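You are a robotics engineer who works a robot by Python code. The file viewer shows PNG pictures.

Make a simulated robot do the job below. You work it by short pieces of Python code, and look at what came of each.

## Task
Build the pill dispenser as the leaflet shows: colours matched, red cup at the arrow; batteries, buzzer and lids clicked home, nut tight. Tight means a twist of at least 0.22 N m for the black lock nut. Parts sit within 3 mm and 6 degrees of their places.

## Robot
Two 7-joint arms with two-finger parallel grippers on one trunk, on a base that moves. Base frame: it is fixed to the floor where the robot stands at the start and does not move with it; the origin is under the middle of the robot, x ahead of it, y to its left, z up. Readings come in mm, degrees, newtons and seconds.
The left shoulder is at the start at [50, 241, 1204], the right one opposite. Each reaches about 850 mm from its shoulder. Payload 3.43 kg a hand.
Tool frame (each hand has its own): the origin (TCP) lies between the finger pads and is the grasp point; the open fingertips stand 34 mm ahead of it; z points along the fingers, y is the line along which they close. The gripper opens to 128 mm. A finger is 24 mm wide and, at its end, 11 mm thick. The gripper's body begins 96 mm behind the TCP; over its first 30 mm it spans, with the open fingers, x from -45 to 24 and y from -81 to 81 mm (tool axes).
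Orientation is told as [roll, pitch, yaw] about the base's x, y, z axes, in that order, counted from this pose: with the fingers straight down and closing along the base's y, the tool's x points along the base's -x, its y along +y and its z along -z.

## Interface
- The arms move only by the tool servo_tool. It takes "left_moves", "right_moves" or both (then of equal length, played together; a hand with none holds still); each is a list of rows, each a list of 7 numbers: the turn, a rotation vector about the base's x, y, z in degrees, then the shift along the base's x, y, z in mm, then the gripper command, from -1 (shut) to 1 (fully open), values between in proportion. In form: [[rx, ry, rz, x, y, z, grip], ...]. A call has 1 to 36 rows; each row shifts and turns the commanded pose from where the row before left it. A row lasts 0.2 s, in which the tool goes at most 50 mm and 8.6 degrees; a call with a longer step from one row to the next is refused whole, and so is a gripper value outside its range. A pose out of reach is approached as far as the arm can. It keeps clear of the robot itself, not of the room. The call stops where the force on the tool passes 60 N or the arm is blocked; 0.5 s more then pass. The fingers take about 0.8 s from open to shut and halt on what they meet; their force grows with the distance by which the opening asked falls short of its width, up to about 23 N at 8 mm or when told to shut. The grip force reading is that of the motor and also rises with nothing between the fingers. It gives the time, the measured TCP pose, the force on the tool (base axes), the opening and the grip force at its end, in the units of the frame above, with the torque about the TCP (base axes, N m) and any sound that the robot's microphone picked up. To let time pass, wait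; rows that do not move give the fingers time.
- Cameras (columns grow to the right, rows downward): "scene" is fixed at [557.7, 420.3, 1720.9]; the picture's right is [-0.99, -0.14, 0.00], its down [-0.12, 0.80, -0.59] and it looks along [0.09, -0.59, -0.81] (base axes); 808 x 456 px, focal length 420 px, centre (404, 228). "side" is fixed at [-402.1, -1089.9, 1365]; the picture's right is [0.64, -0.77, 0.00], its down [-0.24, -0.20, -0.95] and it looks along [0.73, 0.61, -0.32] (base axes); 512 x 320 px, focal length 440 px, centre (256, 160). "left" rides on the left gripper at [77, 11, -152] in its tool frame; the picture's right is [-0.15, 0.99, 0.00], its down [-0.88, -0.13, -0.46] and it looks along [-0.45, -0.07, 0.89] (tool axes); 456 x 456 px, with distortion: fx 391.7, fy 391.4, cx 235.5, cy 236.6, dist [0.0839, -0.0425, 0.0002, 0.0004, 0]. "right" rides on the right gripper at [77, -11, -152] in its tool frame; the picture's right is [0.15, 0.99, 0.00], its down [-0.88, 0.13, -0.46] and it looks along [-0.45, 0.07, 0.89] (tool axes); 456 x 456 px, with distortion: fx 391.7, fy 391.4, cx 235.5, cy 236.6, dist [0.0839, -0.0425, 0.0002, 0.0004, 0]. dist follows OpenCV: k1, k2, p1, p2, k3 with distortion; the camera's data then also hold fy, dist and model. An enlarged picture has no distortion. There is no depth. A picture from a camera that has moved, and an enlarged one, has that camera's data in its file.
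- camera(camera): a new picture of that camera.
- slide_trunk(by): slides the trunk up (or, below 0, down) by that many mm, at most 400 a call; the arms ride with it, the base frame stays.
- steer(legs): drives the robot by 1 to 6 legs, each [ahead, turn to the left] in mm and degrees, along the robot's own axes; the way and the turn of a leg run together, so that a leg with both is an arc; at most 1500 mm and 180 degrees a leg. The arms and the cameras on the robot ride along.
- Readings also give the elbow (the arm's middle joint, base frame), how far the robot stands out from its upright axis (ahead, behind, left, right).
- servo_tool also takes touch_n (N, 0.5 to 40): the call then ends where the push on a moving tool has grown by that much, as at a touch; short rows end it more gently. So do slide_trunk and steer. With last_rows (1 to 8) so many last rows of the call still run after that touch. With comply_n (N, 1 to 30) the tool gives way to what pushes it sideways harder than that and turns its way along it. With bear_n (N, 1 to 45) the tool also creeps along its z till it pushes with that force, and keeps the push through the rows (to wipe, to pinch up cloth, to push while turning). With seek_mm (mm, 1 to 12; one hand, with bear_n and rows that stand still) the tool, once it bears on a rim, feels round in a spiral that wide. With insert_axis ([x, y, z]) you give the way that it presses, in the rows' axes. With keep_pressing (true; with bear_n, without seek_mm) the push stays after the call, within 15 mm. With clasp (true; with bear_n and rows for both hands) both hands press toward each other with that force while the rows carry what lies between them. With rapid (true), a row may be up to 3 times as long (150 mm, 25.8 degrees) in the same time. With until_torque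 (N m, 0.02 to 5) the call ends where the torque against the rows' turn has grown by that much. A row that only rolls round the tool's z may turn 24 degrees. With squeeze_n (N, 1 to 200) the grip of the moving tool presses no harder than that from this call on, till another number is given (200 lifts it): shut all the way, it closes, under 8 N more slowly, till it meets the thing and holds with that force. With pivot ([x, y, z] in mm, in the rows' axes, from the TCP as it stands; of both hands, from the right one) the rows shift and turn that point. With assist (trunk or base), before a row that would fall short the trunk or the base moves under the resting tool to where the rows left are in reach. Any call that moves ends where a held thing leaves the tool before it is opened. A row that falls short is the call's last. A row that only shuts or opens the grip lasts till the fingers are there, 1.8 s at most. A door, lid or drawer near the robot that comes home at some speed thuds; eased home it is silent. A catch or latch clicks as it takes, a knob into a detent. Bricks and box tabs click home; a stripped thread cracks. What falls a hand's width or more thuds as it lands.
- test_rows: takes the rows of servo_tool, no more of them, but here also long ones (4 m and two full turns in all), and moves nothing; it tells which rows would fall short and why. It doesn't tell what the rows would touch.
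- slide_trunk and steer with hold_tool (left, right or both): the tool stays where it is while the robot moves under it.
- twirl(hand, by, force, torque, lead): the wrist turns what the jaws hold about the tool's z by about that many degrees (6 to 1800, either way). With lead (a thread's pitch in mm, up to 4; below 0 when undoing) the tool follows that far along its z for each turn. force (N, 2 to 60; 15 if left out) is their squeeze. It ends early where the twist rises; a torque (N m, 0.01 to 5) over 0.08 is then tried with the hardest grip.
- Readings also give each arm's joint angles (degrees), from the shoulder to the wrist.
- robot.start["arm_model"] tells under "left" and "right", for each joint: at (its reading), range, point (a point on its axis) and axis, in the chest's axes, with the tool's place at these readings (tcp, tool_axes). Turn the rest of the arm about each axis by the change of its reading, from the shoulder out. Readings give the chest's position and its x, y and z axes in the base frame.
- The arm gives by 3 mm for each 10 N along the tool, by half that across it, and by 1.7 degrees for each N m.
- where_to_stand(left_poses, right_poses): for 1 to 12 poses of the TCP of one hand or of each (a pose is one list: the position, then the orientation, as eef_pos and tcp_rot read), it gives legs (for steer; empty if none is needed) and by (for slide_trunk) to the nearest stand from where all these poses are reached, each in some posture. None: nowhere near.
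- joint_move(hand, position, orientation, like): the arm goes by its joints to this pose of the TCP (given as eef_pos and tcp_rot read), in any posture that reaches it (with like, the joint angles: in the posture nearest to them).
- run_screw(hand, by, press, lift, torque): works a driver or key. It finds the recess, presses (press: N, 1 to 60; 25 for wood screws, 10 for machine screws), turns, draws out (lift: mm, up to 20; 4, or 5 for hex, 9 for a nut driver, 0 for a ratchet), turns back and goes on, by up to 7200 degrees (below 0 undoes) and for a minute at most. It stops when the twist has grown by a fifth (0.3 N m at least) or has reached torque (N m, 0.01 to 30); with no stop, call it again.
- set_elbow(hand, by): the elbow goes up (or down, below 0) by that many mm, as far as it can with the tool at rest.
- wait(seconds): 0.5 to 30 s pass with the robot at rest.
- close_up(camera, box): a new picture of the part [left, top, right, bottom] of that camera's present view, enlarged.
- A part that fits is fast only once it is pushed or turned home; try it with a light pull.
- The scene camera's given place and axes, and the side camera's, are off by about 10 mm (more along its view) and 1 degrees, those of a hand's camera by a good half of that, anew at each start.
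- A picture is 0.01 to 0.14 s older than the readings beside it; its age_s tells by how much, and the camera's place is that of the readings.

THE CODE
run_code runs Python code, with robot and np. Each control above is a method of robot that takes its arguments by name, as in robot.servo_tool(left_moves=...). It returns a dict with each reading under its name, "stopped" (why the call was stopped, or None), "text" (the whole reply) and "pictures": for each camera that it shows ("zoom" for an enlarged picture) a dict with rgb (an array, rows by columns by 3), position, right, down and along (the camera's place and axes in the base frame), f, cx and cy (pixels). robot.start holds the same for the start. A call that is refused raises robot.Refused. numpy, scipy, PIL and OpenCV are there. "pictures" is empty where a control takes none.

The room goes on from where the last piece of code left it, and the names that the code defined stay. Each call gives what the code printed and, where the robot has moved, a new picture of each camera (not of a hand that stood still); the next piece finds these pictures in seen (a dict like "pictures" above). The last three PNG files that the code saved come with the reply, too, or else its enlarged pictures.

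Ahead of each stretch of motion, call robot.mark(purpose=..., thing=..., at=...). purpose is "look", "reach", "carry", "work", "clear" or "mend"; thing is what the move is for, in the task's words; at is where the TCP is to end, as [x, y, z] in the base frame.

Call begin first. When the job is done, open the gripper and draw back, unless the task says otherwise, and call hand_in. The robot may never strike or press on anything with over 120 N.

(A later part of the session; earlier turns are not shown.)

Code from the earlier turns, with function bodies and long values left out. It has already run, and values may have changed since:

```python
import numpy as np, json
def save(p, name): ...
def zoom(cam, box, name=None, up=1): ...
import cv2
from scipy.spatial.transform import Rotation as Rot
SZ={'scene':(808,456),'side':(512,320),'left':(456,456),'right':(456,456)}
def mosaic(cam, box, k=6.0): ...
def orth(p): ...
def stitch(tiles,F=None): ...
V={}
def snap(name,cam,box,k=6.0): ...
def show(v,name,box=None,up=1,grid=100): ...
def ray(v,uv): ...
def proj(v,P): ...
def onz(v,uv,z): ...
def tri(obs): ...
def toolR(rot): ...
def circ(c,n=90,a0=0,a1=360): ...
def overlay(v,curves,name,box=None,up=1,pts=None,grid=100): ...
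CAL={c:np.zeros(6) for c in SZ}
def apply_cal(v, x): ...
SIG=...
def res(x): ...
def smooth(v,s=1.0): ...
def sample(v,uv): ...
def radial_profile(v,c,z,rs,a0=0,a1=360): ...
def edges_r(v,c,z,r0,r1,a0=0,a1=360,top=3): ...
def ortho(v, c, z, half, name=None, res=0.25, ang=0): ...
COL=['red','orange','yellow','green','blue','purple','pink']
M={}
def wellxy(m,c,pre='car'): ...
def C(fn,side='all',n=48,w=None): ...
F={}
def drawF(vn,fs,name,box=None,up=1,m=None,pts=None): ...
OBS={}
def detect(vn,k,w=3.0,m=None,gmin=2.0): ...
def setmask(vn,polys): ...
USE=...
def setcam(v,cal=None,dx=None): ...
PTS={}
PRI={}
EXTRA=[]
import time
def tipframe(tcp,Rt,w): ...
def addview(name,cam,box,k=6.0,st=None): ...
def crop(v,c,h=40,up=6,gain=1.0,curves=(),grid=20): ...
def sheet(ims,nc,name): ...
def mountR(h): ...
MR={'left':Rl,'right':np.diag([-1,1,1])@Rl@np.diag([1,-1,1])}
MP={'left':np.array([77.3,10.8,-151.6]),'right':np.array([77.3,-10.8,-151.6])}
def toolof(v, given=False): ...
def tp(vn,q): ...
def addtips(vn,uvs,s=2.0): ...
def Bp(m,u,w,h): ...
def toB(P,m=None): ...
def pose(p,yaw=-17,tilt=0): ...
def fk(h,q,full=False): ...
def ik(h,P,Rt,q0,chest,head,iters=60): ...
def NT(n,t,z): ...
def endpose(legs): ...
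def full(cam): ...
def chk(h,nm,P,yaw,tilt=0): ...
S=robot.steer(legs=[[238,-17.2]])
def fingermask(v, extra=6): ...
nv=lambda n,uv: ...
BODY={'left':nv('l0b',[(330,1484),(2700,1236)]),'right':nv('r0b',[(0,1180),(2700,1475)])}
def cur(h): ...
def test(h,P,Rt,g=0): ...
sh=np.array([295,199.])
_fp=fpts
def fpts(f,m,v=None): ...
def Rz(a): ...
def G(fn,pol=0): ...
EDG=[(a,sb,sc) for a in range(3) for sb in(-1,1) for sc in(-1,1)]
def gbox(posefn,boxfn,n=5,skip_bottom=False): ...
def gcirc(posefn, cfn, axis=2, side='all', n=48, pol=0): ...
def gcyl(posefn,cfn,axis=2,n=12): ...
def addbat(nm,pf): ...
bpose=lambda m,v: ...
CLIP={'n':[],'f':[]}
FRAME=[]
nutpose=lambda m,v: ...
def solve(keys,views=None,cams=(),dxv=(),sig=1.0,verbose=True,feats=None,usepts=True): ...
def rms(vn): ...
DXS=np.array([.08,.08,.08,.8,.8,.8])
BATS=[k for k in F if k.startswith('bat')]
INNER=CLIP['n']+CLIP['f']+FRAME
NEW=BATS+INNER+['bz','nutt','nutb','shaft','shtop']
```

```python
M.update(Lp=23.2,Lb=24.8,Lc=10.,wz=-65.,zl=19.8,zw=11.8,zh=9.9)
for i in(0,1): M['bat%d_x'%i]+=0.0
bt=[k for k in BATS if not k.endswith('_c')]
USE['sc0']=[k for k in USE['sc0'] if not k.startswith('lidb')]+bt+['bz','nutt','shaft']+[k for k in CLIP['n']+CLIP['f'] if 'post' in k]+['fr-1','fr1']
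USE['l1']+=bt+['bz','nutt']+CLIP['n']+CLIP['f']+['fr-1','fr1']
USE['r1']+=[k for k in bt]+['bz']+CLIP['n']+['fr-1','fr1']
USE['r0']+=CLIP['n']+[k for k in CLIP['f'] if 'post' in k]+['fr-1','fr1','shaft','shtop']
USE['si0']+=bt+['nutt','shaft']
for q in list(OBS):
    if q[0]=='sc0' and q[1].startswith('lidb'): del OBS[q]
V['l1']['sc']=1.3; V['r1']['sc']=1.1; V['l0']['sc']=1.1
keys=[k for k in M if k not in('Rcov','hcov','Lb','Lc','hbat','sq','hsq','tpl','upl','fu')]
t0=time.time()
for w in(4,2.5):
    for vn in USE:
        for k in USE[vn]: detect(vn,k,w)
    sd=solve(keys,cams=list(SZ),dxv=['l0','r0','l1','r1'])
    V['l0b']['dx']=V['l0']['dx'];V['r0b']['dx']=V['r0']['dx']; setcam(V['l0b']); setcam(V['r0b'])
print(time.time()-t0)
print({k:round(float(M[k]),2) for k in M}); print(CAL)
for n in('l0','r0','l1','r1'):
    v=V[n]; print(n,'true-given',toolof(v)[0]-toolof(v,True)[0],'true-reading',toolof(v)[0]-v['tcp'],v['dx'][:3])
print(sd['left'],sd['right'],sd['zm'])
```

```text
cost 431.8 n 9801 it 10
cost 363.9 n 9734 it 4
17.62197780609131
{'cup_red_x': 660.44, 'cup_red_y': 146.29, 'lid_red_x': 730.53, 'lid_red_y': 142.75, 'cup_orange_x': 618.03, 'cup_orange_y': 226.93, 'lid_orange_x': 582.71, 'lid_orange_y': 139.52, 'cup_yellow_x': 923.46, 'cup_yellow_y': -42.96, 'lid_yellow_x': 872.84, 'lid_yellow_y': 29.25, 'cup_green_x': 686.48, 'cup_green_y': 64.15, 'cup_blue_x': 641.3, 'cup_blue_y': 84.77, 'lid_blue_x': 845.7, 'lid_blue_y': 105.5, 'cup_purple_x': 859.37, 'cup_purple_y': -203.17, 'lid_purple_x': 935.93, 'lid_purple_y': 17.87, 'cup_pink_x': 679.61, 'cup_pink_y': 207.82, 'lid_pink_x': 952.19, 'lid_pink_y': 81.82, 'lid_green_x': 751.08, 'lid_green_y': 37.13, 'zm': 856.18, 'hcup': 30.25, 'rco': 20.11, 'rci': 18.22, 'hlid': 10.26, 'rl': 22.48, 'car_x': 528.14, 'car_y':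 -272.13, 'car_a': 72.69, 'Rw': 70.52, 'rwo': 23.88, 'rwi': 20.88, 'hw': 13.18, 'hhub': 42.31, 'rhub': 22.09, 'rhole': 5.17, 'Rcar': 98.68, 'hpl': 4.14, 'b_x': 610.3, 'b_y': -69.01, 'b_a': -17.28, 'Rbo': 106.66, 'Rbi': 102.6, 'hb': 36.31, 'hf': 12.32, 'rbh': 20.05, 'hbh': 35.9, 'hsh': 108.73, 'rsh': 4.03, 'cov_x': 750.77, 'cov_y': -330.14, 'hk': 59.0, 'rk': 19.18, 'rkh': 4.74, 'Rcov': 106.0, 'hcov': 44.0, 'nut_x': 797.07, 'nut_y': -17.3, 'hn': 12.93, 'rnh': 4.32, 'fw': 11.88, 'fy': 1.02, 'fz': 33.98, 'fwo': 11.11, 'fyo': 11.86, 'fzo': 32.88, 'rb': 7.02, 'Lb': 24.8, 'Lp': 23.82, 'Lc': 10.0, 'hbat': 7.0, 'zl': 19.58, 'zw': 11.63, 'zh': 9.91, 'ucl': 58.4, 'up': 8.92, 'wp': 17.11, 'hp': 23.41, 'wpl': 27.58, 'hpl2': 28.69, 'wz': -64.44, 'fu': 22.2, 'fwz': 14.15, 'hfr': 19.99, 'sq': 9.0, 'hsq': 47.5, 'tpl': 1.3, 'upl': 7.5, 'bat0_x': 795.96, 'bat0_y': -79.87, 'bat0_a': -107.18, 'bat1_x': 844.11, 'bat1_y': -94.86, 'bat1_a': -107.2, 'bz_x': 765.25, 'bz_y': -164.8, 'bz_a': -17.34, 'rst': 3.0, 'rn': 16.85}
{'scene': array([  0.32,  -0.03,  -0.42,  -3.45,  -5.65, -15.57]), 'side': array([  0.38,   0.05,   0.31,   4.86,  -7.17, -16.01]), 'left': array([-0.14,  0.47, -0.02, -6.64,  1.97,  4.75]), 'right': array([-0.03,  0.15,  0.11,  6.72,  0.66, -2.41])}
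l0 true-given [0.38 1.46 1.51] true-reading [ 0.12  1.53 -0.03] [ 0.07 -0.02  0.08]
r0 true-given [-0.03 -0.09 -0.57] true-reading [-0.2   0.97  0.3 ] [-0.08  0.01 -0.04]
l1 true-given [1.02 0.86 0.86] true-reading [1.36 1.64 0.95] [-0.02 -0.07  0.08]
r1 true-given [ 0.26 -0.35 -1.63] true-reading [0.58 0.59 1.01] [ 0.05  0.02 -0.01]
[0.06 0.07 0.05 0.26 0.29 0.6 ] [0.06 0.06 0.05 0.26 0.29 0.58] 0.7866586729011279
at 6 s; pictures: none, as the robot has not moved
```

```python
def retie(v):
    Rg=v['R0'].T@MR[v['cam']]; Rm=Rot.from_rotvec(0.5*Rot.from_matrix(v['Rt']@Rg.T).as_rotvec()).as_matrix()@Rg
    v['R0']=MR[v['cam']]@Rm.T; v['pos0']=v['tcp']+Rm@MP[v['cam']]; v['dx']=np.zeros(6); setcam(v)
for n in('l0','r0','l1','r1','l0b','r0b'): retie(V[n])
DXS=np.array([.08,.08,.08,.6,.6,.6])
PRI.update(Rbo=(106,.05),Rbi=(102,.05),Rw=(70,.05),ucl=(58,.05),Rcar=(98,.1))
sd=solve(keys,cams=list(SZ),dxv=['l0','r0','l1','r1'],feats=[])if False else None
for n in('l0','r0','l1','r1'):
    V[n]['sc']=4; solve([],views=[n],dxv=[n],usepts=False,verbose=False); V[n]['sc']=1.2
for it in range(2):
    sd=solve(keys,cams=list(SZ),dxv=['l0','r0','l1','r1'])
    V['l0b']['dx']=V['l0']['dx'];V['r0b']['dx']=V['r0']['dx']; setcam(V['l0b']); setcam(V['r0b'])
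print({k:round(float(M[k]),2) for k in M}); print(CAL)
for n in('l0','r0','l1','r1'):
    v=V[n]; print(n,'true-reading',toolof(v)[0]-v['tcp'],v['dx'][:3])
zm=M['zm']; chest=np.array([189.3,-23.1,1203.5])
for head in(-30,-36,-42):
    print('--',head); Rc=Rz(head); shl=chest+Rc@[50,241,0]; shr=chest+Rc@[50,-241,0]
    d=lambda s,k:round(float(np.hypot(M[k+'_x']-s[0],M[k+'_y']-s[1])))
    print({k:d(shl,k) for k in['bat1','bz','car','cov','nut','b']+[a+c for a in('cup_','lid_') for c in COL]},{k:d(shr,k) for k in('car','cov','b')})
```

```text
cost 345.9 n 9739 it 3
cost 345.6 n 9739 it 1
{'cup_red_x': 659.0, 'cup_red_y': 144.26, 'lid_red_x': 728.64, 'lid_red_y': 140.75, 'cup_orange_x': 616.83, 'cup_orange_y': 224.42, 'lid_orange_x': 581.75, 'lid_orange_y': 137.53, 'cup_yellow_x': 920.4, 'cup_yellow_y': -43.78, 'lid_yellow_x': 870.1, 'lid_yellow_y': 27.96, 'cup_green_x': 684.89, 'cup_green_y': 62.61, 'cup_blue_x': 639.98, 'cup_blue_y': 83.1, 'lid_blue_x': 843.11, 'lid_blue_y': 103.74, 'cup_purple_x': 856.71, 'cup_purple_y': -203.03, 'lid_purple_x': 932.79, 'lid_purple_y': 16.65, 'cup_pink_x': 678.04, 'cup_pink_y': 205.43, 'lid_pink_x': 948.93, 'lid_pink_y': 80.22, 'lid_green_x': 749.09, 'lid_green_y': 35.78, 'zm': 857.16, 'hcup': 30.09, 'rco': 19.99, 'rci': 18.11, 'hlid': 10.19, 'rl': 22.35, 'car_x': 527.55, 'car_y': -271.62, 'car_a': 72.7, 'Rw': 70.04, 'rwo': 23.73, 'rwi': 20.75, 'hw': 13.14, 'hhub': 42.1, 'rhub': 21.94, 'rhole': 5.14, 'Rcar': 98.03, 'hpl': 4.15, 'b_x': 609.18, 'b_y': -69.77, 'b_a': -17.27, 'Rbo': 106.01, 'Rbi': 101.98, 'hb': 36.1, 'hf': 12.33, 'rbh': 19.96, 'hbh': 35.6, 'hsh': 108.06, 'rsh': 3.99, 'cov_x': 748.76, 'cov_y': -329.22, 'hk': 58.63, 'rk': 19.05, 'rkh': 4.7, 'Rcov': 106.0, 'hcov': 44.0, 'nut_x': 794.8, 'nut_y': -18.32, 'hn': 12.86, 'rnh': 4.3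, 'fw': 11.81, 'fy': 0.61, 'fz': 33.96, 'fwo': 11.05, 'fyo': 11.23, 'fzo': 33.02, 'rb': 6.97, 'Lb': 24.8, 'Lp': 23.52, 'Lc': 10.0, 'hbat': 7.0, 'zl': 19.46, 'zw': 11.55, 'zh': 9.86, 'ucl': 58.03, 'up': 8.87, 'wp': 17.01, 'hp': 23.23, 'wpl': 27.43, 'hpl2': 28.38, 'wz': -64.04, 'fu': 22.2, 'fwz': 14.03, 'hfr': 19.63, 'sq': 9.0, 'hsq': 47.5, 'tpl': 1.3, 'upl': 7.5, 'bat0_x': 793.64, 'bat0_y': -80.64, 'bat0_a': -107.17, 'bat1_x': 841.48, 'bat1_y': -95.52, 'bat1_a': -107.19, 'bz_x': 763.18, 'bz_y': -164.91, 'bz_a': -17.32, 'rst': 2.98, 'rn': 16.75}
{'scene': array([ 0.32, -0.04, -0.41, -2.28, -6.  , -9.9 ]), 'side': array([ 0.38,  0.06,  0.31,  4.18, -7.52, -7.8 ]), 'left': array([-0.15,  0.46, -0.02, -6.64,  1.87,  6.04]), 'right': array([-0.06,  0.13,  0.12,  6.64,  0.68, -1.23])}
l0 true-reading [ 0.25 -0.31 -0.01] [0.02 0.03 0.08]
r0 true-reading [ 0.34  0.39 -0.58] [-0.04 -0.02 -0.04]
l1 true-reading [0.16 0.28 0.75] [ 0.01 -0.04  0.09]
r1 true-reading [ 0.18  0.6  -0.04] [ 0.05 -0.02  0.01]
-- -30
{'bat1': 551, 'bz': 524, 'car': 466, 'cov': 630, 'nut': 477, 'b': 344, 'cup_red': 306, 'cup_orange': 271, 'cup_yellow': 603, 'cup_green': 346, 'cup_blue': 297, 'cup_purple': 621, 'cup_pink': 328, 'lid_red': 376, 'lid_orange': 230, 'lid_yellow': 534, 'lid_green': 415, 'lid_blue': 493, 'lid_purple': 597, 'lid_pink': 601} {'car': 416, 'cov': 641, 'b': 531}
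-- -36
{'bat1': 527, 'bz': 498, 'car': 443, 'cov': 604, 'nut': 453, 'b': 319, 'cup_red': 288, 'cup_orange': 259, 'cup_yellow': 580, 'cup_green': 323, 'cup_blue': 275, 'cup_purple': 596, 'cup_pink': 313, 'lid_red': 357, 'lid_orange': 210, 'lid_yellow': 512, 'lid_green': 392, 'lid_blue': 473, 'lid_purple': 575, 'lid_pink': 581} {'car': 440, 'cov': 666, 'b': 551}
-- -42
{'bat1': 503, 'bz': 473, 'car': 418, 'cov': 578, 'nut': 431, 'b': 293, 'cup_red': 272, 'cup_orange': 251, 'cup_yellow': 558, 'cup_green': 303, 'cup_blue': 255, 'cup_purple': 571, 'cup_pink': 302, 'lid_red': 341, 'lid_orange': 195, 'lid_yellow': 492, 'lid_green': 372, 'lid_blue': 456, 'lid_purple': 555, 'lid_pink': 563} {'car': 464, 'cov': 690, 'b': 569}
at 6 s; pictures: none, as the robot has not moved
```

```python
robot.mark(purpose="reach",thing="first battery",at=[794,-81,895])
S=robot.steer(legs=[[0,-25.5]])
print(S['text'])
```

```text
time_s: 8.0
left_eef_pos: [606.8, -160.6, 1107.6]
left_tcp_rot: [0.0, 0.0, -39.0]
left_wrist_force: [-0.2, 0.3, 0.3]
left_torque: [-0.02, -0.03, -0.01]
left_grip_width: 128.1
left_finger_force: 0.0
left_joint angles: [103.5, 39.5, -80.6, 106.6, -74.4, 103.9, -110.0]
left_elbow: [683.7, 115.5, 1269.3]
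right_eef_pos: [373.3, -345.9, 1177.0]
right_tcp_rot: [0.1, 0.0, -39.1]
right_wrist_force: [0.1, -0.2, 0.2]
right_torque: [-0.01, 0.0, 0.0]
right_grip_width: 128.2
right_finger_force: 0.0
right_joint angles: [106.9, 35.0, -68.2, 110.8, -63.9, 113.1, -96.0]
right_elbow: [167.4, -526.6, 1286.3]
trunk travel left (down, up): [-375.0, 26.0]
robot x, y, heading: [191.3, -25.3, -39.2]
stands out: [457.0, 280.0, 486.0, 471.0]
chest position: [189.2, -23.3, 1203.3]
chest axes: [[0.7759, -0.6308, 0.0], [0.6308, 0.7759, 0.0002], [-0.0001, -0.0002, 1.0]]
stops so far: 1
at 8 s; pictures: scene, right, left, side
```

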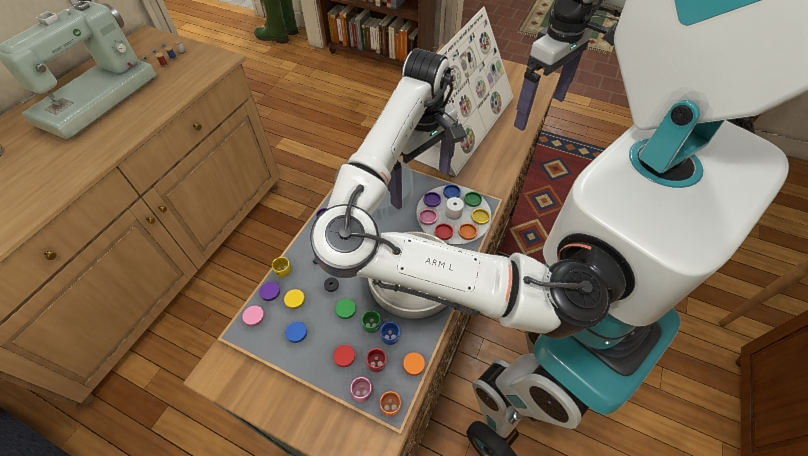

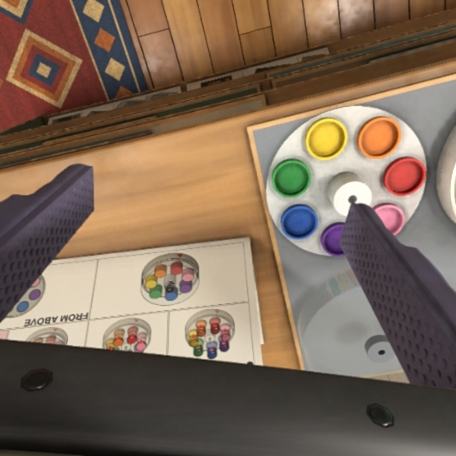

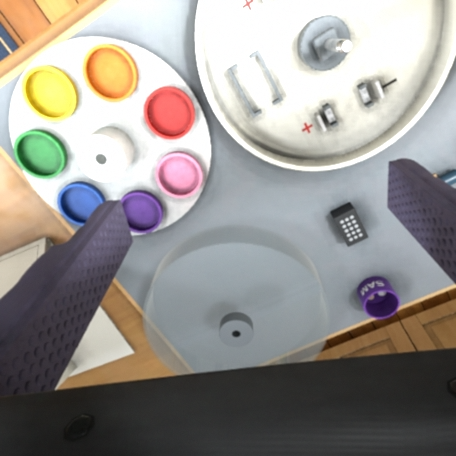

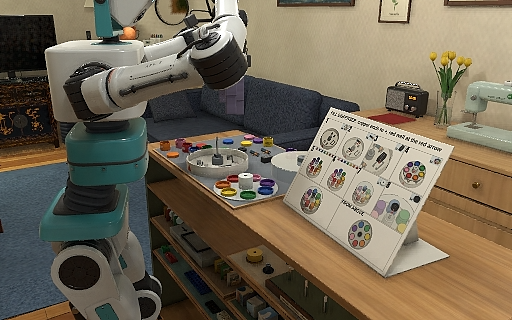

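```python
def look(name,h='left',box=(0,0,456,390),k=6.0):
    v=addview(name,h,list(box),k,st=S); retie(v); fingermask(v); v['sc']=1.3; return v
def locate(vn,feats,ws=(9,5,3),keys=(),verbose=False):
    USE[vn]=list(feats); v=V[vn]; sc=v.get('sc',1.3)
    for w in ws:
        v['sc']=max(sc,w/3)
        for k in feats: detect(vn,k,w)
        sd=solve(list(keys),views=[vn],dxv=[vn],verbose=verbose,feats=feats)
    v['sc']=sc
    if 'tcp' in v: print(vn,'true-reading',toolof(v)[0]-v['tcp'],'rot',Rot.from_matrix(toolof(v)[1]@v['Rt'].T).as_rotvec(degrees=True))
    return sd
CUPS=lambda cs:[a+c for a in('cupo_','cupi_') for c in cs]; LIDS=lambda cs:[a+c for a in('lidt_','lidb_') for c in cs]; WELLS=lambda cs:[a+c for a in('wo_','wi_') for c in cs]
look('l2'); locate('l2',['bo','bi','bhb','bht','hole','knobh','knob','bz','fr-1','fr1']+CLIP['f']+WELLS(COL)+CUPS(['purple']))
look('r2','right'); locate('r2',['hub','plate','knobh','knob']+WELLS(COL))
GW={'left':128.,'right':128.}
def gcmd(w): return float(np.clip(w/64.-1,-1,1))
def plan(h,wps,vmax=42.,wmax=8.0,blend=35.,acc=2.0,start=None):
    # wps: (pos, rot[r,p,y], opening); gives rows along a path with rounded corners and an eased speed
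    p,R=cur(h) if start is None else start[:2]; e0=Rot.from_matrix(R@np.diag([-1.,1,-1])).as_euler('xyz',degrees=True)
    X=[np.concatenate([p,e0,[GW[h] if start is None else start[2]]])]
    for P,e,w in wps:
        e=np.array(e if e is not None else X[-1][3:6],float); X.append(np.concatenate([P,e,[X[-1][6] if w is None else w]]))
    X=np.array(X); pts=[X[0]]
    for i in range(1,len(X)-1):
        a,b,c=X[i-1:i+2]; la=np.linalg.norm((b-a)[:3])+1e-6; lc=np.linalg.norm((c-b)[:3])+1e-6
        bl=blend[i-1] if np.ndim(blend) else blend
        A=b+(a-b)*min(0.5 if i>1 else 0.8,bl/la); Cc=b+(c-b)*min(0.5 if i<len(X)-2 else 0.8,bl/lc)
        pts+=[(1-t)**2*A+2*t*(1-t)*b+t*t*Cc for t in np.linspace(0,1,12)]
    pts.append(X[-1]); pts=np.array(pts); d=np.diff(pts,axis=0)
    ds=np.maximum(np.maximum(np.linalg.norm(d[:,:3],axis=1)/vmax,np.linalg.norm(d[:,3:6],axis=1)/wmax),1e-6); s=np.concatenate([[0],np.cumsum(ds)]); L=s[-1]
    n=1
    while True:
        k=np.arange(n); vel=np.minimum(1,np.minimum(k+1,n-k)/(acc+1))
        if vel.sum()>=L: break
        n+=1
    ss=np.concatenate([[0],np.cumsum(vel)])*L/vel.sum()
    Y=np.stack([np.interp(ss,s,pts[:,j]) for j in range(7)],1); rows=[]
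    for a,b in zip(Y[:-1],Y[1:]):
        rv=Rot.from_matrix(toolR(b[3:6])@toolR(a[3:6]).T).as_rotvec(degrees=True)
        rows.append([*map(float,rv),*map(float,b[:3]-a[:3]),gcmd(b[6])])
    return rows,Y
def brief(h='left'):
    print('t',S['time_s'],h,S[h+'_eef_pos'],S[h+'_tcp_rot'],'F',S[h+'_wrist_force'],'T',S[h+'_torque'],'w',S[h+'_grip_width'],'gf',S[h+'_finger_force'],'q',np.round(S[h+'_joint angles']),'stopped:',S['stopped'])
    known=('time_s','left_','right_','trunk','robot x','stands','chest','stops so')
    for l in S['text'].split('\n'):
        if not l.startswith(known): print('  >>',l)
def run(h,rows,check=True,**kw):
    global S
    if check:
        t=robot.test_rows(**{h+'_moves':rows})['text']
        if 'every row is in reach' not in t: print('NOT RUN:',t); raise RuntimeError(t)
    S=robot.servo_tool(**{h+'_moves':rows},**kw); GW[h]=(rows[-1][6]+1)*64; brief(h); return S
def go(h,wps,extra=(),plan_kw={},**kw):
    rows,Y=plan(h,wps,**plan_kw); return run(h,rows+list(extra),**kw)
def still(w,n=1): return [[0,0,0,0,0,0,gcmd(w)] for _ in range(n)]
zm=M['zm']; YB=M['b_a']+90
b0=np.array([M['bat0_x'],M['bat0_y'],zm])
robot.mark(purpose="reach",thing="first battery",at=list(b0+[0,0,38]))
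go('left',[(b0+[0,0,125],[0,0,YB],30),(b0+[0,0,66],None,30)],plan_kw=dict(blend=45))
look('l3'); drawF('l3',BATS+['bz','nutt','nuth']+LIDS(COL)+CUPS(COL),'a.png',None,0.6)
```

```text
l2 true-reading [ 0.58 -0.2   0.16] rot [-0.03 -0.06 -0.02]
r2 true-reading [ 0.18 -1.08  0.71] rot [-0.1  -0.05 -0.07]
t 12.1 left [794.9, -81.0, 922.5] [0.0, -0.1, 73.0] F [-0.2, -0.2, -0.2] T [0.0, 0.03, 0.0] w 30.0 gf 0.1 q [ 88.  54. -96.  87. -91.  83. -35.] stopped: None
  >> left joints allow a turn about the tool's z of: [130.0, -200.0]
at 12 s; pictures: scene, left, side, a.png
```

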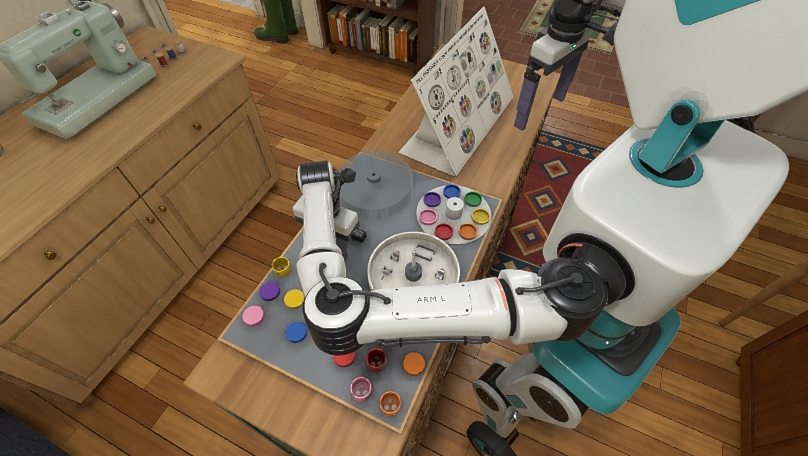

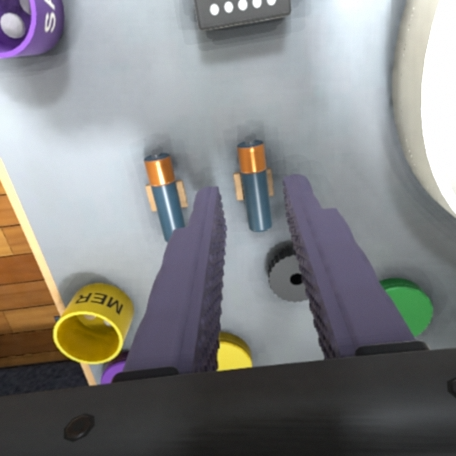

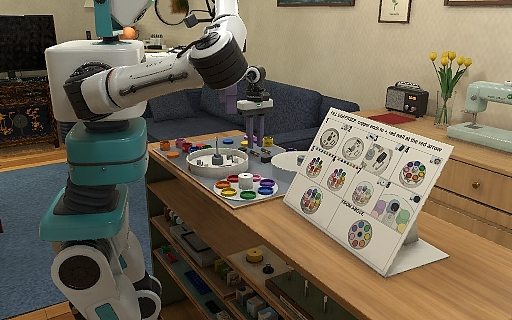

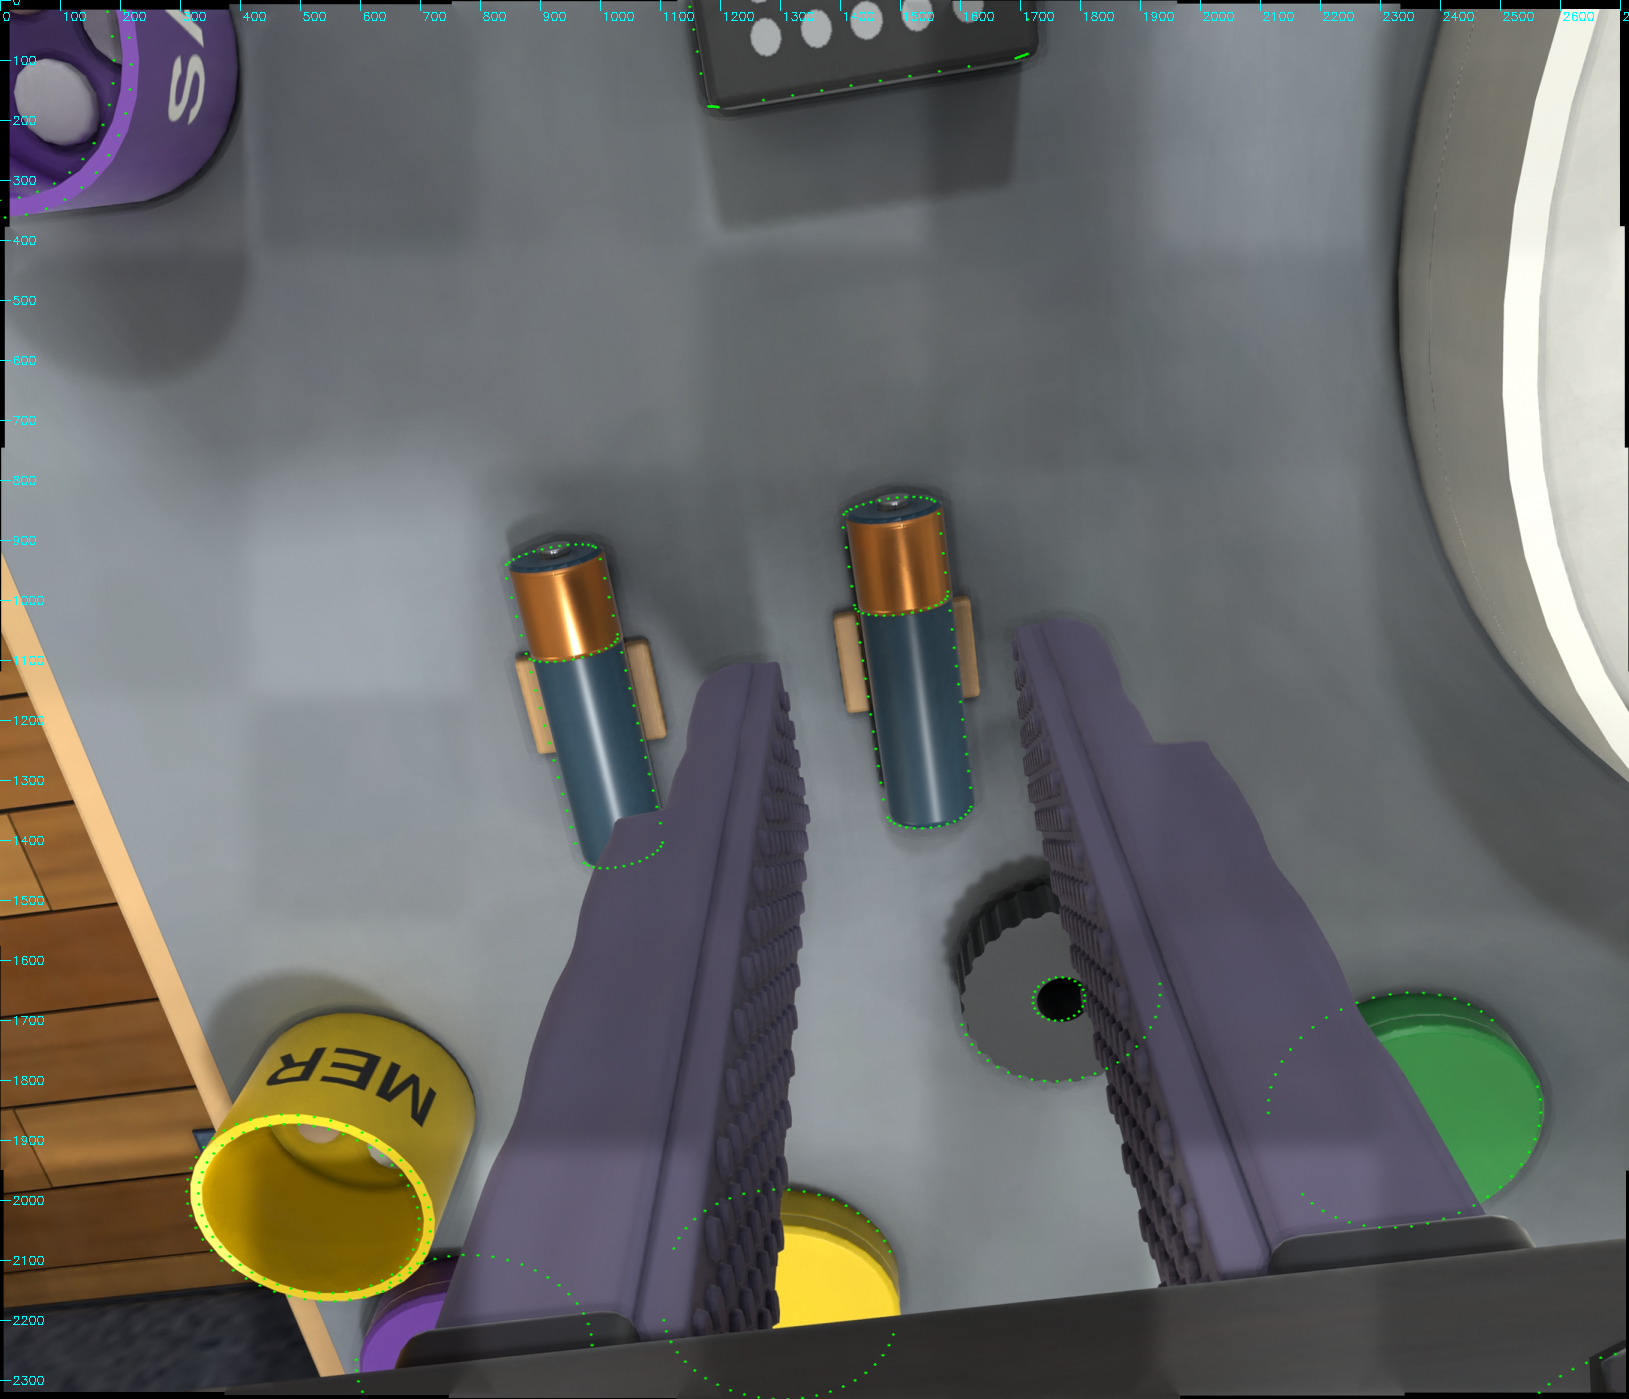

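```python
locate('l3',bt+['bz','nuth','nutt','bo','bi','lidb_green','lidt_green','lidb_yellow']+CUPS(['yellow','purple']))
addtips('l3',[(1298,1103),None,(1692,1043),None],3.0)
V['l3']['sc']=2
HV=['l0','r0','l1','r1','l2','r2','l3']
sd=solve(keys,cams=list(SZ),dxv=HV)
for n in HV:
    v=V[n]; print(n,'true-reading',toolof(v)[0]-v['tcp'],v['dx'][:3])
print(CAL, {k:round(float(M[k]),2) for k in('zm','b_x','b_y','b_a','bat0_x','bat0_y','bat1_x','bat1_y','bz_x','bz_y','fw','fy','fz','Lp','rb','hbat')})
v=addview('si3','side',[215,90,305,170]); 
p,Rt=toolof(V['l3']); overlay(v,tipframe(p,Rt,30),'a.png',None,2.5)
# finger's outer profile from the hand picture (front face x=+12)
def totool(v,uv,axis,val):
    p,Rt=toolof(v); o,d=ray(v,uv); o=Rt.T@(o-p); d=Rt.T@d; return o+d*(val-o[axis])/d[axis]
for uv in[(1692,1043),(1790,1035),(1845,1070),(1875,1150),(1922,1238),(2012,1240),(2085,1350),(2120,1430),(2190,1520),(2260,1665),(2480,2025)]: print(totool(V['l3'],uv,0,11.8))
```

```text
l3 true-reading [ 0.55 -0.23  0.18] rot [-0.05  0.05 -0.01]
cost 427.6 n 12018 it 5
l0 true-reading [ 0.25 -0.04 -0.1 ] [0.02 0.01 0.06]
r0 true-reading [ 0.18  0.68 -0.7 ] [-0.06 -0.04 -0.03]
l1 true-reading [0.11 0.45 0.64] [-0.01 -0.05  0.06]
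r1 true-reading [ 0.04  0.75 -0.21] [ 0.02 -0.05  0.01]
l2 true-reading [ 0.46 -0.07  0.04] [0.09 0.   0.02]
r2 true-reading [-0.02 -0.83  0.6 ] [ 0.06  0.08 -0.05]
l3 true-reading [ 0.26  0.01 -0.03] [-0.06  0.01  0.03]
{'scene': array([ 0.31, -0.08, -0.43, -2.63, -5.65, -9.97]), 'side': array([ 0.38,  0.04,  0.3 ,  3.26, -7.59, -7.62]), 'left': array([-0.16,  0.49, -0.02, -6.56,  1.93,  5.76]), 'right': array([-0.04,  0.16,  0.09,  6.75,  0.69, -1.56])} {'zm': 857.34, 'b_x': 608.93, 'b_y': -69.56, 'b_a': -17.29, 'bat0_x': 793.33, 'bat0_y': -80.55, 'bat1_x': 841.08, 'bat1_y': -95.42, 'bz_x': 762.82, 'bz_y': -164.73, 'fw': 11.82, 'fy': 0.72, 'fz': 33.93, 'Lp': 23.48, 'rb': 6.99, 'hbat': 7.0}
[11.8  16.04 34.57]
[11.8  23.64 33.21]
[11.8  26.45 23.53]
[11.8  25.89  6.83]
[11.8  26.21 -8.88]
[ 11.8   31.37 -10.97]
[ 11.8   31.93 -26.98]
[ 11.8   31.4  -36.56]
[ 11.8   32.26 -46.32]
[ 11.8   31.69 -59.07]
[ 11.8   32.17 -82.28]
at 12 s; pictures: a.png
```

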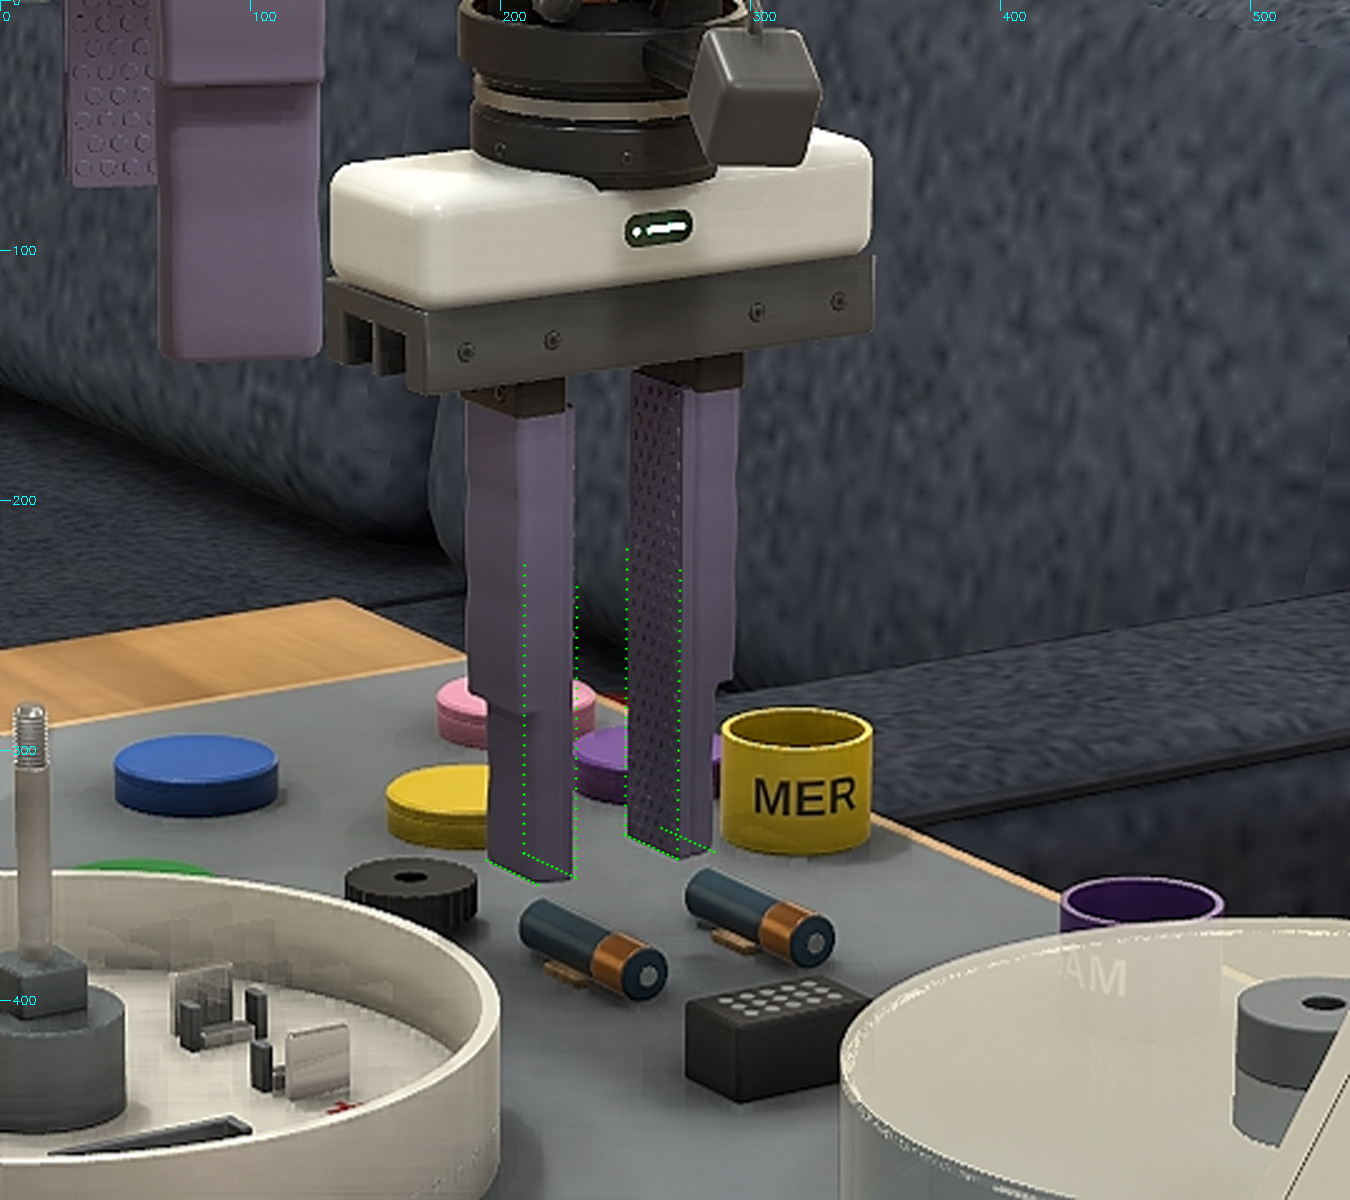

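```python
def err_of(vn): 
    v=V[vn]; p,Rt=toolof(v); return p-v['tcp'],Rot.from_matrix(Rt@v['Rt'].T).as_rotvec(degrees=True)
def aim(vn,P,e):
    # reading-frame target that puts the true tool at P,e
    dp,dr=err_of(vn); return np.asarray(P)-dp, Rot.from_matrix(Rot.from_rotvec(-dr,degrees=True).as_matrix()@toolR(e)@np.diag([-1.,1,-1])).as_euler('xyz',degrees=True)
zm=M['zm']; YB=M['b_a']+90
G0=np.array([M['bat0_x'],M['bat0_y'],zm+37.5]); P,e=aim('l3',G0,[0,0,M['bat0_a']+180])
go('left',[(P,e,22)],extra=still(0,1),plan_kw=dict(vmax=14))
look('l4',box=(100,90,400,330))
sheet([overlay(V['l4'],[fpts(F[k],M,V['l4'])[0][fpts(F[k],M,V['l4'])[2]] for k in BATS],None,None,0.8)],1,'a.png')
```

```text
t 14.2 left [793.8, -80.1, 895.6] [-0.1, 0.2, 72.6] F [1.9, -0.3, 0.2] T [-0.05, -0.06, 0.01] w 12.8 gf 22.9 q [ 86.  54. -97.  87. -92.  79. -35.] stopped: None
  >> left joints allow a turn about the tool's z of: [130.0, -200.0]
at 14 s; pictures: scene, left, side, a.png
```

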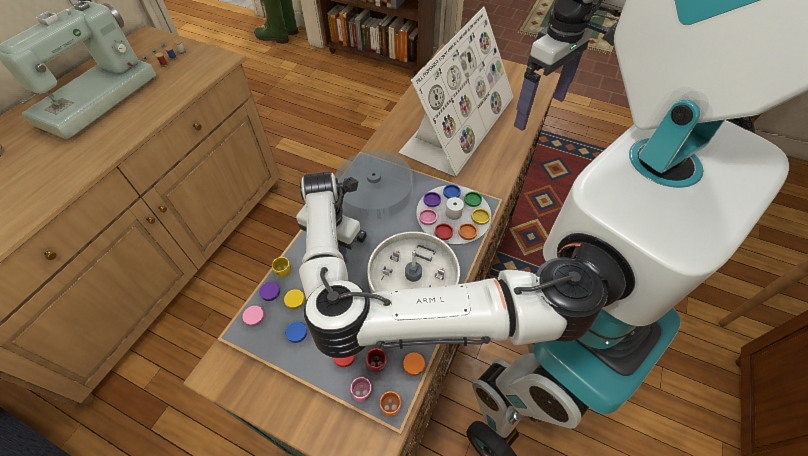

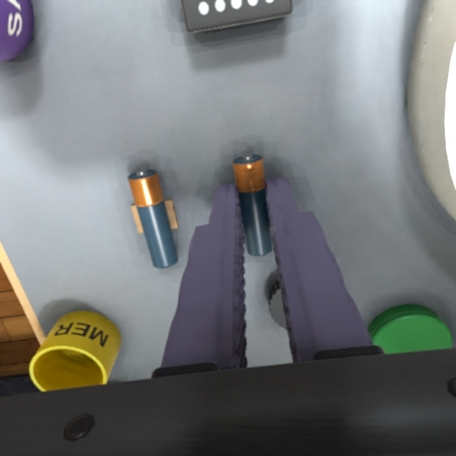

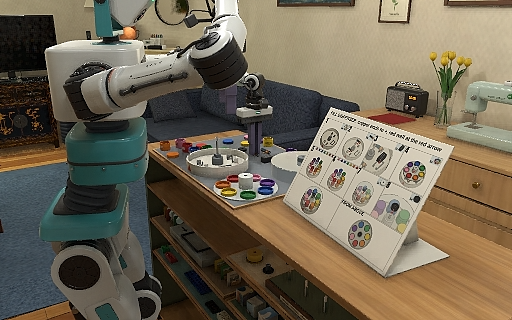

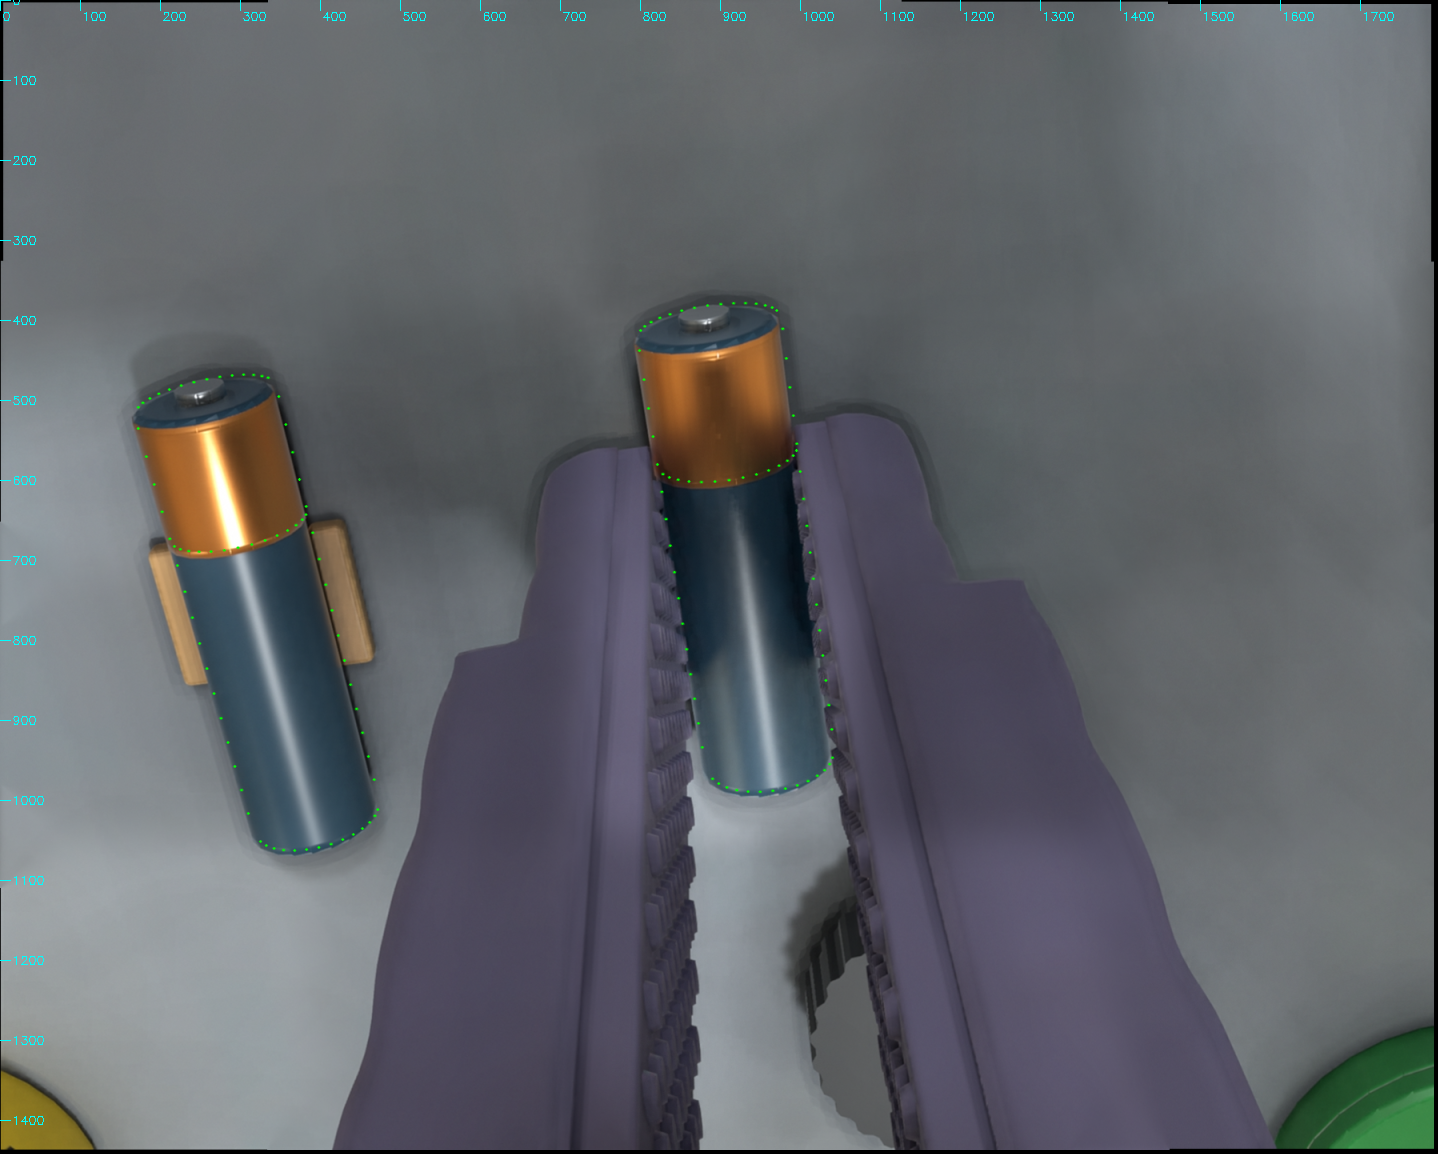

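```python
HD={'R':np.eye(3),'p':np.zeros(3)}
def sethold(vn,p_obj,R_obj,tool=None):
    p,Rt=tool or toolof(V[vn]); HD['p']=Rt.T@(np.asarray(p_obj)-p); HD['R']=Rt.T@R_obj
    M.update(h_x=0.,h_y=0.,h_z=0.,h_rx=0.,h_ry=0.,h_rz=0.); print('held at',HD['p'])
def held_tool(m): return HD['p']+[m['h_x'],m['h_y'],m['h_z']],Rot.from_rotvec([m['h_rx'],m['h_ry'],m['h_rz']],degrees=True).as_matrix()@HD['R']
def hpose(m,v):
    p,Rt=toolof(v) if v['cam'] in('left','right') and not v.get('via') else toolof(V[v['via']]); q,Rq=held_tool(m); return p+Rt@q,Rt@Rq
HK=['h_x','h_y','h_z','h_rx','h_ry','h_rz']
HBAT=addbat('hb',hpose)
locate('l4',[k for k in bt if k.startswith('bat1')]+['lidb_green'])
sethold('l4',[M['bat0_x'],M['bat0_y'],zm+7],Rz(M['bat0_a']))
p,_=cur('left'); T=Bp(M,58,0,70)
robot.mark(purpose="carry",thing="first battery",at=list(Bp(M,58,0,53)))
go('left',[(p+[0,0,58],[0,0,YB],0),(T+[0,0,25],None,0),(T,None,0)],plan_kw=dict(blend=[28,20],vmax=35))
look('l5'); drawF('l5',HBAT+INNER+['bo','bi','bht','shaft'],'a.png',(900,500,2100,1700),1.2)
```

```text
l4 true-reading [-0.34 -0.28 -0.18] rot [ 0.05 -0.01 -0.  ]
held at [ 0.12  0.13 31.08]
t 16.2 left [661.0, -87.8, 926.9] [0.1, -0.3, 72.6] F [0.2, -0.9, -1.1] T [0.01, -0.04, 0.0] w 12.8 gf 22.8 q [ 88.  57. -96. 115. -94.  84. -10.] stopped: None
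  >> left joints allow a turn about the tool's z of: [160.0, -180.0]
at 16 s; pictures: scene, left, side, a.png
```

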